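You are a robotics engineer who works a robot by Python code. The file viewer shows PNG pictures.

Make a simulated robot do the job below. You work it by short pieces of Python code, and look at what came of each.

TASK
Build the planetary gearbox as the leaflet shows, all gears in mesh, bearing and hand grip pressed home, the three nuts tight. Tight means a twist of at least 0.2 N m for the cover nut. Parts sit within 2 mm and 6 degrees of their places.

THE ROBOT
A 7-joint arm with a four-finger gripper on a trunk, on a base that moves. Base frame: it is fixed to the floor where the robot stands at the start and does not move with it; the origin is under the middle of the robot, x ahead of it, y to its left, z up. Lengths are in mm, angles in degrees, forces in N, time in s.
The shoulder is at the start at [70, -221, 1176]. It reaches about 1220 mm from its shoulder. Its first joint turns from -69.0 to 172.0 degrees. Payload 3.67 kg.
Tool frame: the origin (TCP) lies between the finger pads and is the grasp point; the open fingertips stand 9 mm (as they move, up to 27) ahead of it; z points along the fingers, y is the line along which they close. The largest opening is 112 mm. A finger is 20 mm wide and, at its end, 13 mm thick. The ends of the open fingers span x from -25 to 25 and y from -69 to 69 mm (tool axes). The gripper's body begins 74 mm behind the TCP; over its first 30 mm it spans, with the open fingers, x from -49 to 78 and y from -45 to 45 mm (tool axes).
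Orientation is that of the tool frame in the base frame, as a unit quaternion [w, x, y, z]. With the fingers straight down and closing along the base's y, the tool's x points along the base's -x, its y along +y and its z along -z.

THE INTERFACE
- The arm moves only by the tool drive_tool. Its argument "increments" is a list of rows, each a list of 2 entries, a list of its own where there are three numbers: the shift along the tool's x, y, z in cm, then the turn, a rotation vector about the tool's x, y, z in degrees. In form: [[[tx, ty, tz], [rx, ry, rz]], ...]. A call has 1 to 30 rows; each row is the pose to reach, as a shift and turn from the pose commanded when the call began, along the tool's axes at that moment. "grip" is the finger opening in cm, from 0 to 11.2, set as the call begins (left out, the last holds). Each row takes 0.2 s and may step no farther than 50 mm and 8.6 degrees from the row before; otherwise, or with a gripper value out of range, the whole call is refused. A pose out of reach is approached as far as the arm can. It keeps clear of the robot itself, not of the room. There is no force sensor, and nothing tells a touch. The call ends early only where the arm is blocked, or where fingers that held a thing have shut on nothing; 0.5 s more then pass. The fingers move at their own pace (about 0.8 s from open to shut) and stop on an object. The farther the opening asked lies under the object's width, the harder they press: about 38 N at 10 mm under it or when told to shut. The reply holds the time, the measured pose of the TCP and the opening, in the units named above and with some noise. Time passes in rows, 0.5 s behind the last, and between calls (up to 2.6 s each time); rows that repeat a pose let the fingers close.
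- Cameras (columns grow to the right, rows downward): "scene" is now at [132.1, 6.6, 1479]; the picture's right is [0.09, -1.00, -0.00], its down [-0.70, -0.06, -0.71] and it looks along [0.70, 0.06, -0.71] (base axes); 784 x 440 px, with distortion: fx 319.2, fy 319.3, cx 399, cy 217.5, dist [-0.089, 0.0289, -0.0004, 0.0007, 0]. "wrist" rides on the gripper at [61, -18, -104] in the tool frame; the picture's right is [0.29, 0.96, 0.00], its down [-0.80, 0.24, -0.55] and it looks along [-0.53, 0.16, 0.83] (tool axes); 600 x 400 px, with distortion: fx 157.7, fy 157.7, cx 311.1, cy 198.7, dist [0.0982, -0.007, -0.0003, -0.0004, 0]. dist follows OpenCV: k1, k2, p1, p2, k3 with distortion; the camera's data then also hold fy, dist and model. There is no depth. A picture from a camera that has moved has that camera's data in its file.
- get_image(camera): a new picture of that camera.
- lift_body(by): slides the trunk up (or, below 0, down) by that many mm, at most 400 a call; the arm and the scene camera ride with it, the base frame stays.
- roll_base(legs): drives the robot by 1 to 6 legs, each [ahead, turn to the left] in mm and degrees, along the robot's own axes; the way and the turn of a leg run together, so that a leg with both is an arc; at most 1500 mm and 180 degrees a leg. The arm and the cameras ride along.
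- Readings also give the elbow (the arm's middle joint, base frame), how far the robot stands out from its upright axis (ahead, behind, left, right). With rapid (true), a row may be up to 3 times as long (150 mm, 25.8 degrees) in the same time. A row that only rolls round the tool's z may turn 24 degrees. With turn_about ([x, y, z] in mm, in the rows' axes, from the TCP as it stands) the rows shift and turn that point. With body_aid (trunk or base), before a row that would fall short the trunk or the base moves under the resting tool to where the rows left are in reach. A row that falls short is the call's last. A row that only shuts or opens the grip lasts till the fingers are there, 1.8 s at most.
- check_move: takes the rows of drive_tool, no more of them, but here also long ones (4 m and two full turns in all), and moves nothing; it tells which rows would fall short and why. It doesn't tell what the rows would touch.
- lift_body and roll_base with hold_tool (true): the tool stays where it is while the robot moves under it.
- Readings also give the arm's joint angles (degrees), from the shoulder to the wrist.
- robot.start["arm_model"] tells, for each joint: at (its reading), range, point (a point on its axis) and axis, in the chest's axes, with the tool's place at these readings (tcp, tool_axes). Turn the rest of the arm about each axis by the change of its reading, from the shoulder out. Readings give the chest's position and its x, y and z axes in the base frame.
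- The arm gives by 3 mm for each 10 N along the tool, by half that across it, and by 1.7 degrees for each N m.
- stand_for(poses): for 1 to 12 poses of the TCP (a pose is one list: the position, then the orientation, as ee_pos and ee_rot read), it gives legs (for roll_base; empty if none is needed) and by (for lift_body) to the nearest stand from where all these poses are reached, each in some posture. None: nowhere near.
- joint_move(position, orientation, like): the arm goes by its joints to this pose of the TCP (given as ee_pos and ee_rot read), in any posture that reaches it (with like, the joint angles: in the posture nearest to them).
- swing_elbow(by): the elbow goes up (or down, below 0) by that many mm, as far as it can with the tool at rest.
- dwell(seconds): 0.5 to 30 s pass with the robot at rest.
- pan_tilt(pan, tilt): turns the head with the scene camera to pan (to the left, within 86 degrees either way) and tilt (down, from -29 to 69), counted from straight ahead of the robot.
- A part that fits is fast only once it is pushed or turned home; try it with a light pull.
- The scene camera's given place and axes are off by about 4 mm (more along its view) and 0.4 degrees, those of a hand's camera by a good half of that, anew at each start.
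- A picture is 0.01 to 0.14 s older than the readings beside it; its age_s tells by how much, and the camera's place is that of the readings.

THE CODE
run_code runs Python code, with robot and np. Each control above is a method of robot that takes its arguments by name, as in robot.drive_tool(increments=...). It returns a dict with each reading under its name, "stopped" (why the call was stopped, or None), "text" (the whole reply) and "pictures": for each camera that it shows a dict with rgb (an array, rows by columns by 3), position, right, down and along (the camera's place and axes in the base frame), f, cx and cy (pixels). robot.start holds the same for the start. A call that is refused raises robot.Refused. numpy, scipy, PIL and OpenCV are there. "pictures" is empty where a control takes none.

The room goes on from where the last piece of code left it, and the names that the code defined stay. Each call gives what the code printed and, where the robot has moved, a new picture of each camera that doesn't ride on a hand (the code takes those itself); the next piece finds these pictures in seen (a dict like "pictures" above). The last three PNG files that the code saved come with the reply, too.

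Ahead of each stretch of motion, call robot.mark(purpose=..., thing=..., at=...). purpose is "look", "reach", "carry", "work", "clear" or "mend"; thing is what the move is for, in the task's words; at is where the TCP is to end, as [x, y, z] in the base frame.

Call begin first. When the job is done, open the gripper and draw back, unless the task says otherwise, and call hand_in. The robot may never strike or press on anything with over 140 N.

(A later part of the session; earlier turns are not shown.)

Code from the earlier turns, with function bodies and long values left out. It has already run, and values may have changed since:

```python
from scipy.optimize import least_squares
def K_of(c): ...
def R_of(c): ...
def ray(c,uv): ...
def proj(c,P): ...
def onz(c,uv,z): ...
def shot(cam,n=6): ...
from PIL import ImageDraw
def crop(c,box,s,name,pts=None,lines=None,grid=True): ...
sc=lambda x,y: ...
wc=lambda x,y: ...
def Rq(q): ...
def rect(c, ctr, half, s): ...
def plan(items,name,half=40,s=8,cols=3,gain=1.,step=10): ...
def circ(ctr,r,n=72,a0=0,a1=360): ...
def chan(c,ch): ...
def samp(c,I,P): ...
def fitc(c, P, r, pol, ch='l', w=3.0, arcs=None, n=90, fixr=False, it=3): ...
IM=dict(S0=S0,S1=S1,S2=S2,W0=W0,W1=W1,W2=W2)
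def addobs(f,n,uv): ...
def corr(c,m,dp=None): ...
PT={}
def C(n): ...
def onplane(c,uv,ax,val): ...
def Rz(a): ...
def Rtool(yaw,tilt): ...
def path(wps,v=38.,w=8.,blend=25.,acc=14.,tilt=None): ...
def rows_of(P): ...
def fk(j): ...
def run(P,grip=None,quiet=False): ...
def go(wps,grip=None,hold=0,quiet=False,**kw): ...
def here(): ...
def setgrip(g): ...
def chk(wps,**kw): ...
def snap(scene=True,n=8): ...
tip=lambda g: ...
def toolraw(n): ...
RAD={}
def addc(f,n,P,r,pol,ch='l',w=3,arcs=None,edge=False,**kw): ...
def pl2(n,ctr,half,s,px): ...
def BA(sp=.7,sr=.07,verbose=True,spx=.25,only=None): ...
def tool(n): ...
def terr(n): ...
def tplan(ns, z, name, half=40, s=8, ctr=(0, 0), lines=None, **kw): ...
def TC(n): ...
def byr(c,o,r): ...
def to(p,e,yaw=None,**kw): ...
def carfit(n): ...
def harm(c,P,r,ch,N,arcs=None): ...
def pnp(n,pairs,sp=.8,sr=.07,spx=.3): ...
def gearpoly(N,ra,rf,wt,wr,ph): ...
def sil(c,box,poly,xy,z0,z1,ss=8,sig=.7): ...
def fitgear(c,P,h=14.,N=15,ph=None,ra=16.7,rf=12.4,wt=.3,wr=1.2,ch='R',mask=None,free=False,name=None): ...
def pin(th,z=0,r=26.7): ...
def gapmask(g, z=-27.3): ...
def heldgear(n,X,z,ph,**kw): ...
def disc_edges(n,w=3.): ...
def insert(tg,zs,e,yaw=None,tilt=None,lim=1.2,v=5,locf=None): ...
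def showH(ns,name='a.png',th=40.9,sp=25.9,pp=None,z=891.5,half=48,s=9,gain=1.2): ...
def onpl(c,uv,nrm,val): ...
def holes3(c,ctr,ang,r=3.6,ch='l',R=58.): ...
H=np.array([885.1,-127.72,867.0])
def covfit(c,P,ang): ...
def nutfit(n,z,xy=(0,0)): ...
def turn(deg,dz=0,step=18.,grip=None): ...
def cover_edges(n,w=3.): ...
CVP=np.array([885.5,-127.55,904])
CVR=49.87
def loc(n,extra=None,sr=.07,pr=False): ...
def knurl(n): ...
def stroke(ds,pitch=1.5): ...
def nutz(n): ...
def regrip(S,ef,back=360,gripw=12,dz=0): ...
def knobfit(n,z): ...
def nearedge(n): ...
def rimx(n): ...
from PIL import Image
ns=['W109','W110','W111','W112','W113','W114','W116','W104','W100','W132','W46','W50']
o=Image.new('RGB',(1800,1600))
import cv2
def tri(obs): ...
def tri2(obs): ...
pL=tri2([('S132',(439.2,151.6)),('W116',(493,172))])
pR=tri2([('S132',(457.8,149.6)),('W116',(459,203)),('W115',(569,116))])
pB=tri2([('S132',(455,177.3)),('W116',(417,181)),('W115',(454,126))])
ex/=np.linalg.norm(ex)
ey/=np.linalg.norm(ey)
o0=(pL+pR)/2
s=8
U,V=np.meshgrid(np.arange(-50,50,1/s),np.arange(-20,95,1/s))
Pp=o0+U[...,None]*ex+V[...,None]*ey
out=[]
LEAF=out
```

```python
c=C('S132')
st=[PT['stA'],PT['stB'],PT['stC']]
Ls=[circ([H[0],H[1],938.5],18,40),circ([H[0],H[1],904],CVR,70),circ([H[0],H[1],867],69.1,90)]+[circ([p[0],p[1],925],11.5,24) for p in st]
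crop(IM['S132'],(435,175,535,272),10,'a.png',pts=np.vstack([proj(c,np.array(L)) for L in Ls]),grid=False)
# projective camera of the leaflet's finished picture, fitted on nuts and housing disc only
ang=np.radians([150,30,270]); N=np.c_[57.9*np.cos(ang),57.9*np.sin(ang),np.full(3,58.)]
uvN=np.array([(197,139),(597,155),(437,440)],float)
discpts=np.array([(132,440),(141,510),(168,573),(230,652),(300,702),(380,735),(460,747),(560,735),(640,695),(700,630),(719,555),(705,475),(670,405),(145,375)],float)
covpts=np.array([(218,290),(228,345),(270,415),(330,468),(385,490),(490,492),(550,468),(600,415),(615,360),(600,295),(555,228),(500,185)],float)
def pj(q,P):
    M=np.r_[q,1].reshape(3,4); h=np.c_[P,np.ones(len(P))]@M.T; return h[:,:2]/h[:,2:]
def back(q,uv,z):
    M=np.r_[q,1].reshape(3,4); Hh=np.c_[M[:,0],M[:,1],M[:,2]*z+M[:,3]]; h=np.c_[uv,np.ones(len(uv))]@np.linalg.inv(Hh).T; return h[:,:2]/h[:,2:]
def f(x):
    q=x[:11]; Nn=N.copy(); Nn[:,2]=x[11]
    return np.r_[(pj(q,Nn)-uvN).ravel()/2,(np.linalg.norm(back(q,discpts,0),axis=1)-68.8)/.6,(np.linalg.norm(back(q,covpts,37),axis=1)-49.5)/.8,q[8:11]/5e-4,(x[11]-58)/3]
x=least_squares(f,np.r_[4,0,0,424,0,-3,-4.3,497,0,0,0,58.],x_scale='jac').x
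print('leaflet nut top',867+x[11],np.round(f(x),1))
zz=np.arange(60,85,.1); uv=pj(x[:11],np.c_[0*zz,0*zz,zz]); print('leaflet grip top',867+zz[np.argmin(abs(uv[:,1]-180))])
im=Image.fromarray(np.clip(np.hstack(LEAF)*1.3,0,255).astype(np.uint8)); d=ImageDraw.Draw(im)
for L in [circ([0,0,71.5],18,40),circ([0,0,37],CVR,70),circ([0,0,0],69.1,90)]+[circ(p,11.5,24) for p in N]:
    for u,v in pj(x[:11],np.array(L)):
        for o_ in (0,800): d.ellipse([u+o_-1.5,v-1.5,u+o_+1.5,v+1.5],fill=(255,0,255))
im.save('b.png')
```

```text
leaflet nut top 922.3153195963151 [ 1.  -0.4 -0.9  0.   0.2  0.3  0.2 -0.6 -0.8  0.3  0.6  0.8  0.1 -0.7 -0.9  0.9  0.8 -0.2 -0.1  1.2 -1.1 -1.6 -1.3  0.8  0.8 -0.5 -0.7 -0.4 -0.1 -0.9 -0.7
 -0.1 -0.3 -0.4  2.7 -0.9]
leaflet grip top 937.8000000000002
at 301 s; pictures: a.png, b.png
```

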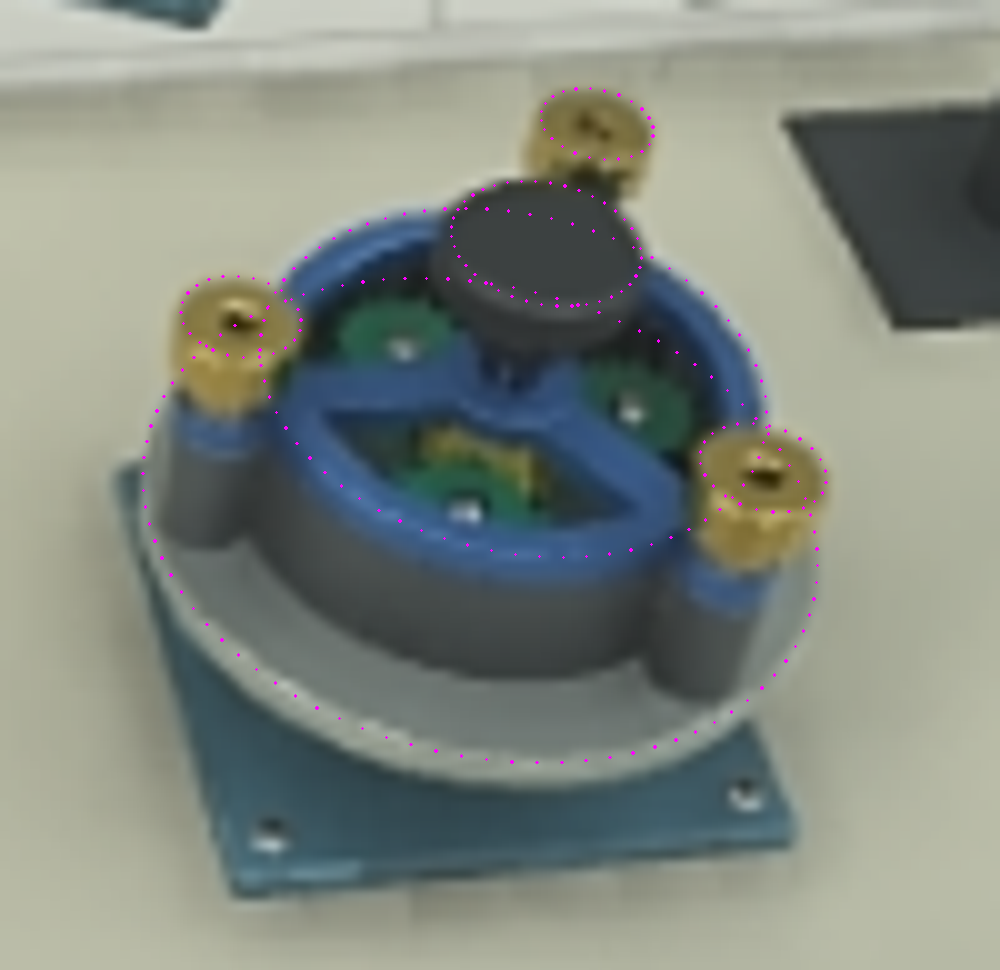

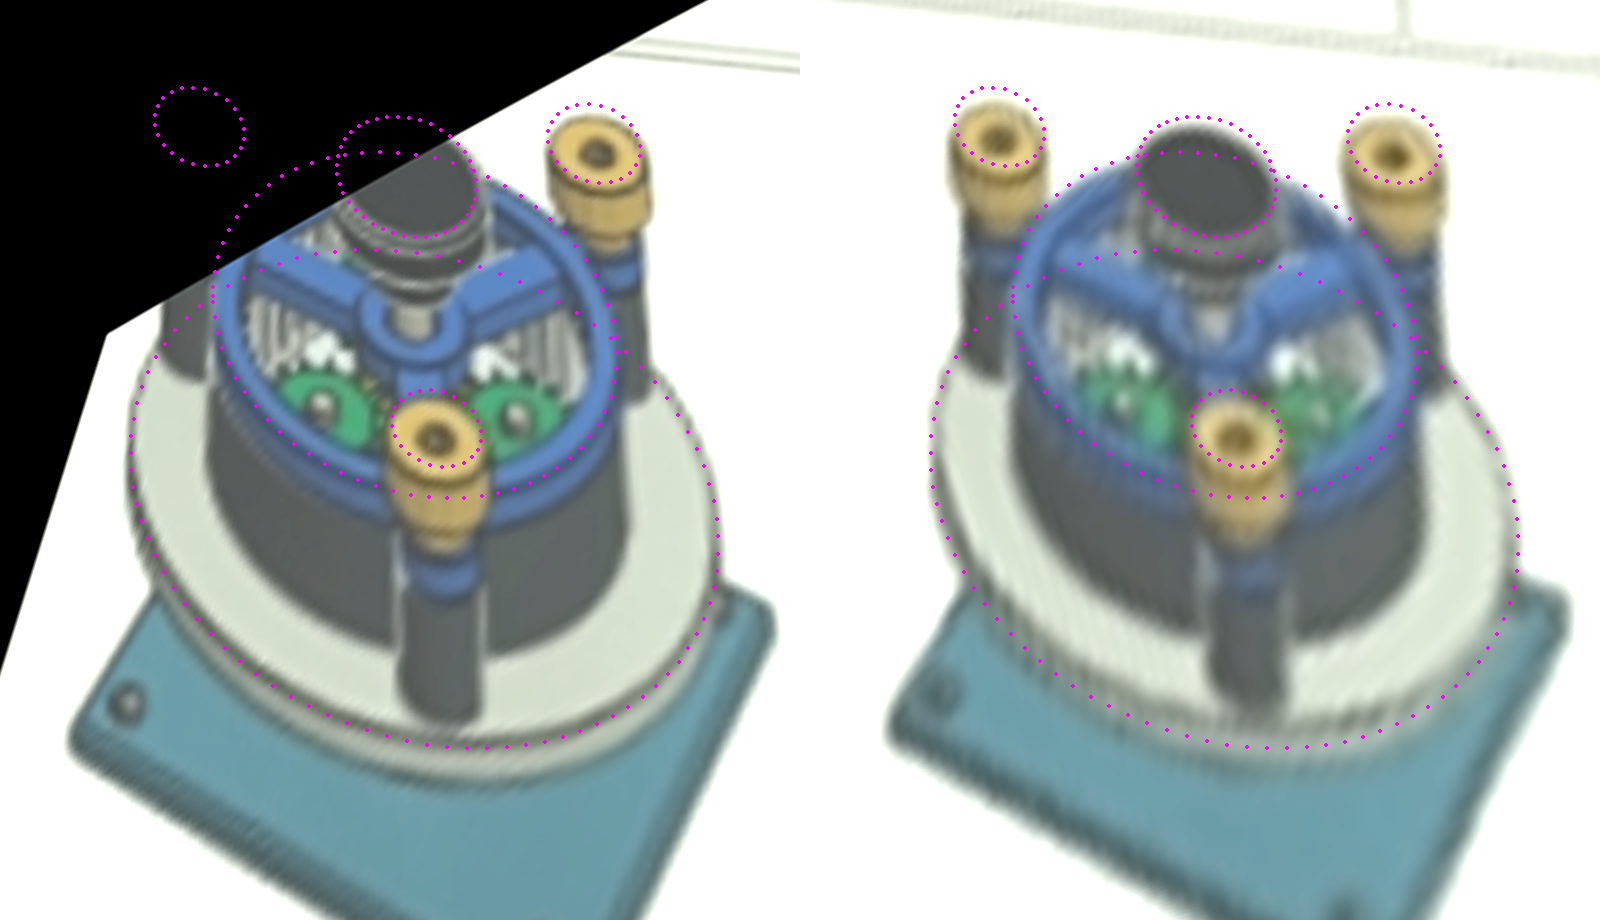

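```python
loc('W132')
rows=[]
for p in st:
    row=[]
    for n in ('W104','W109','W112','W115','W117','W118','W132'):
        c=C(n); P0=np.array([p[0],p[1],908.]); d=P0-c['position']; dist=np.linalg.norm(d); d/=dist
        ex=np.cross(d,[0,0,1.]); ex/=np.linalg.norm(ex); ey=np.cross(d,ex)
        U,V=np.meshgrid(np.arange(-18,18,1/7),np.arange(-27,27,1/7)); Pp=P0+U[...,None]*ex+V[...,None]*ey
        uv=proj(c,Pp.reshape(-1,3)).reshape(U.shape+(2,)).astype(np.float32)
        row.append(cv2.remap(IM[n]['rgb'],uv[...,0],uv[...,1],cv2.INTER_CUBIC))
    rows.append(np.hstack(row))
Image.fromarray(np.clip(np.vstack(rows)*1.3,0,255).astype(np.uint8)).save('a.png')
S_=lambda x,y:(435+x/10-.5,175+y/10-.5); W_=lambda x,y:(265+x/8-.5,70+y/8-.5)
for a,b in [((594,126),(243,858)),((238,321),(733,745)),((762,476),(385,309)),((545,243),(461,690))]:
    print(tri2([('S132',S_(*a)),('W132',W_(*b))]))
```

```text
[99, 88] sd [0.31 0.3  0.16] W132 tool [ 880.71 -150.71 1065.21] -cmd [ 0.71 -0.71  0.21] [0.26 0.07 0.05]
[ 939.57 -146.8   923.93]
[873.84 -70.74 923.33]
[ 840.73 -165.67  923.23]
[ 884.39 -127.48  938.84]
at 301 s; pictures: a.png
```

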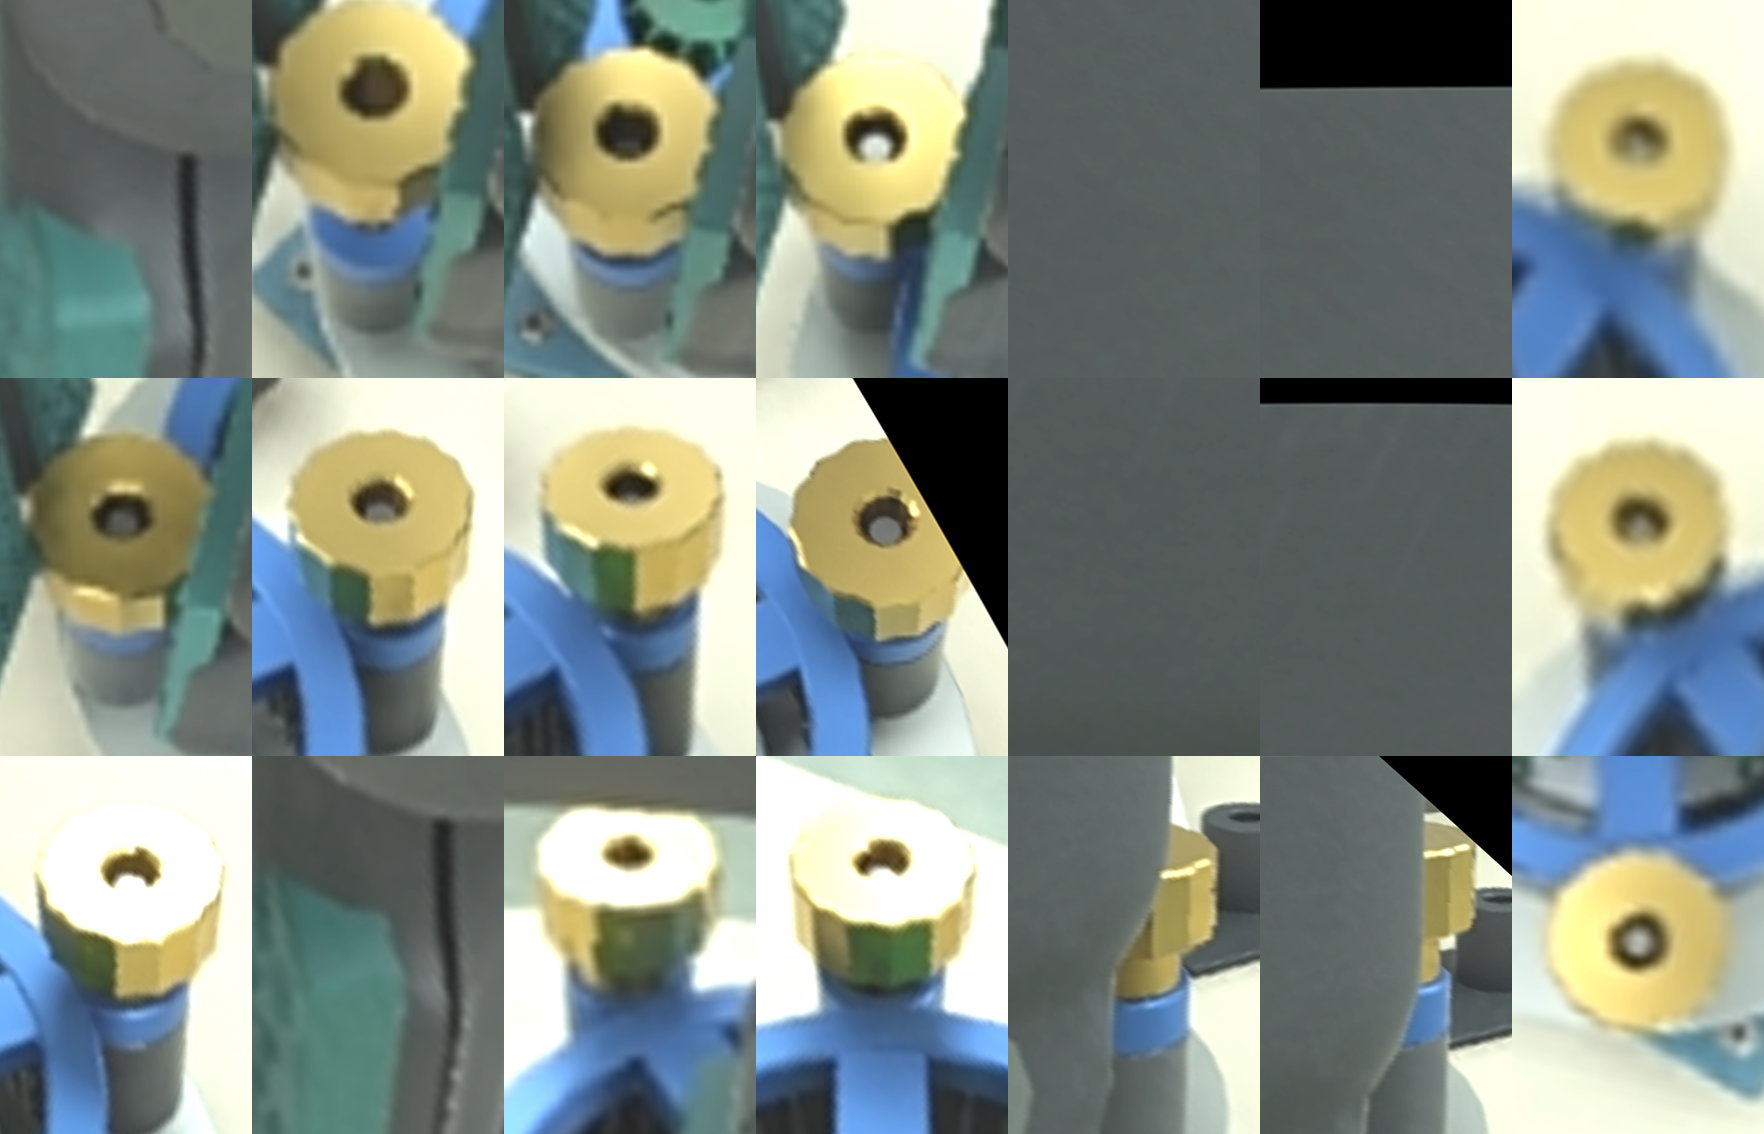

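Request:
hand_in()

```text
Handed in.
```

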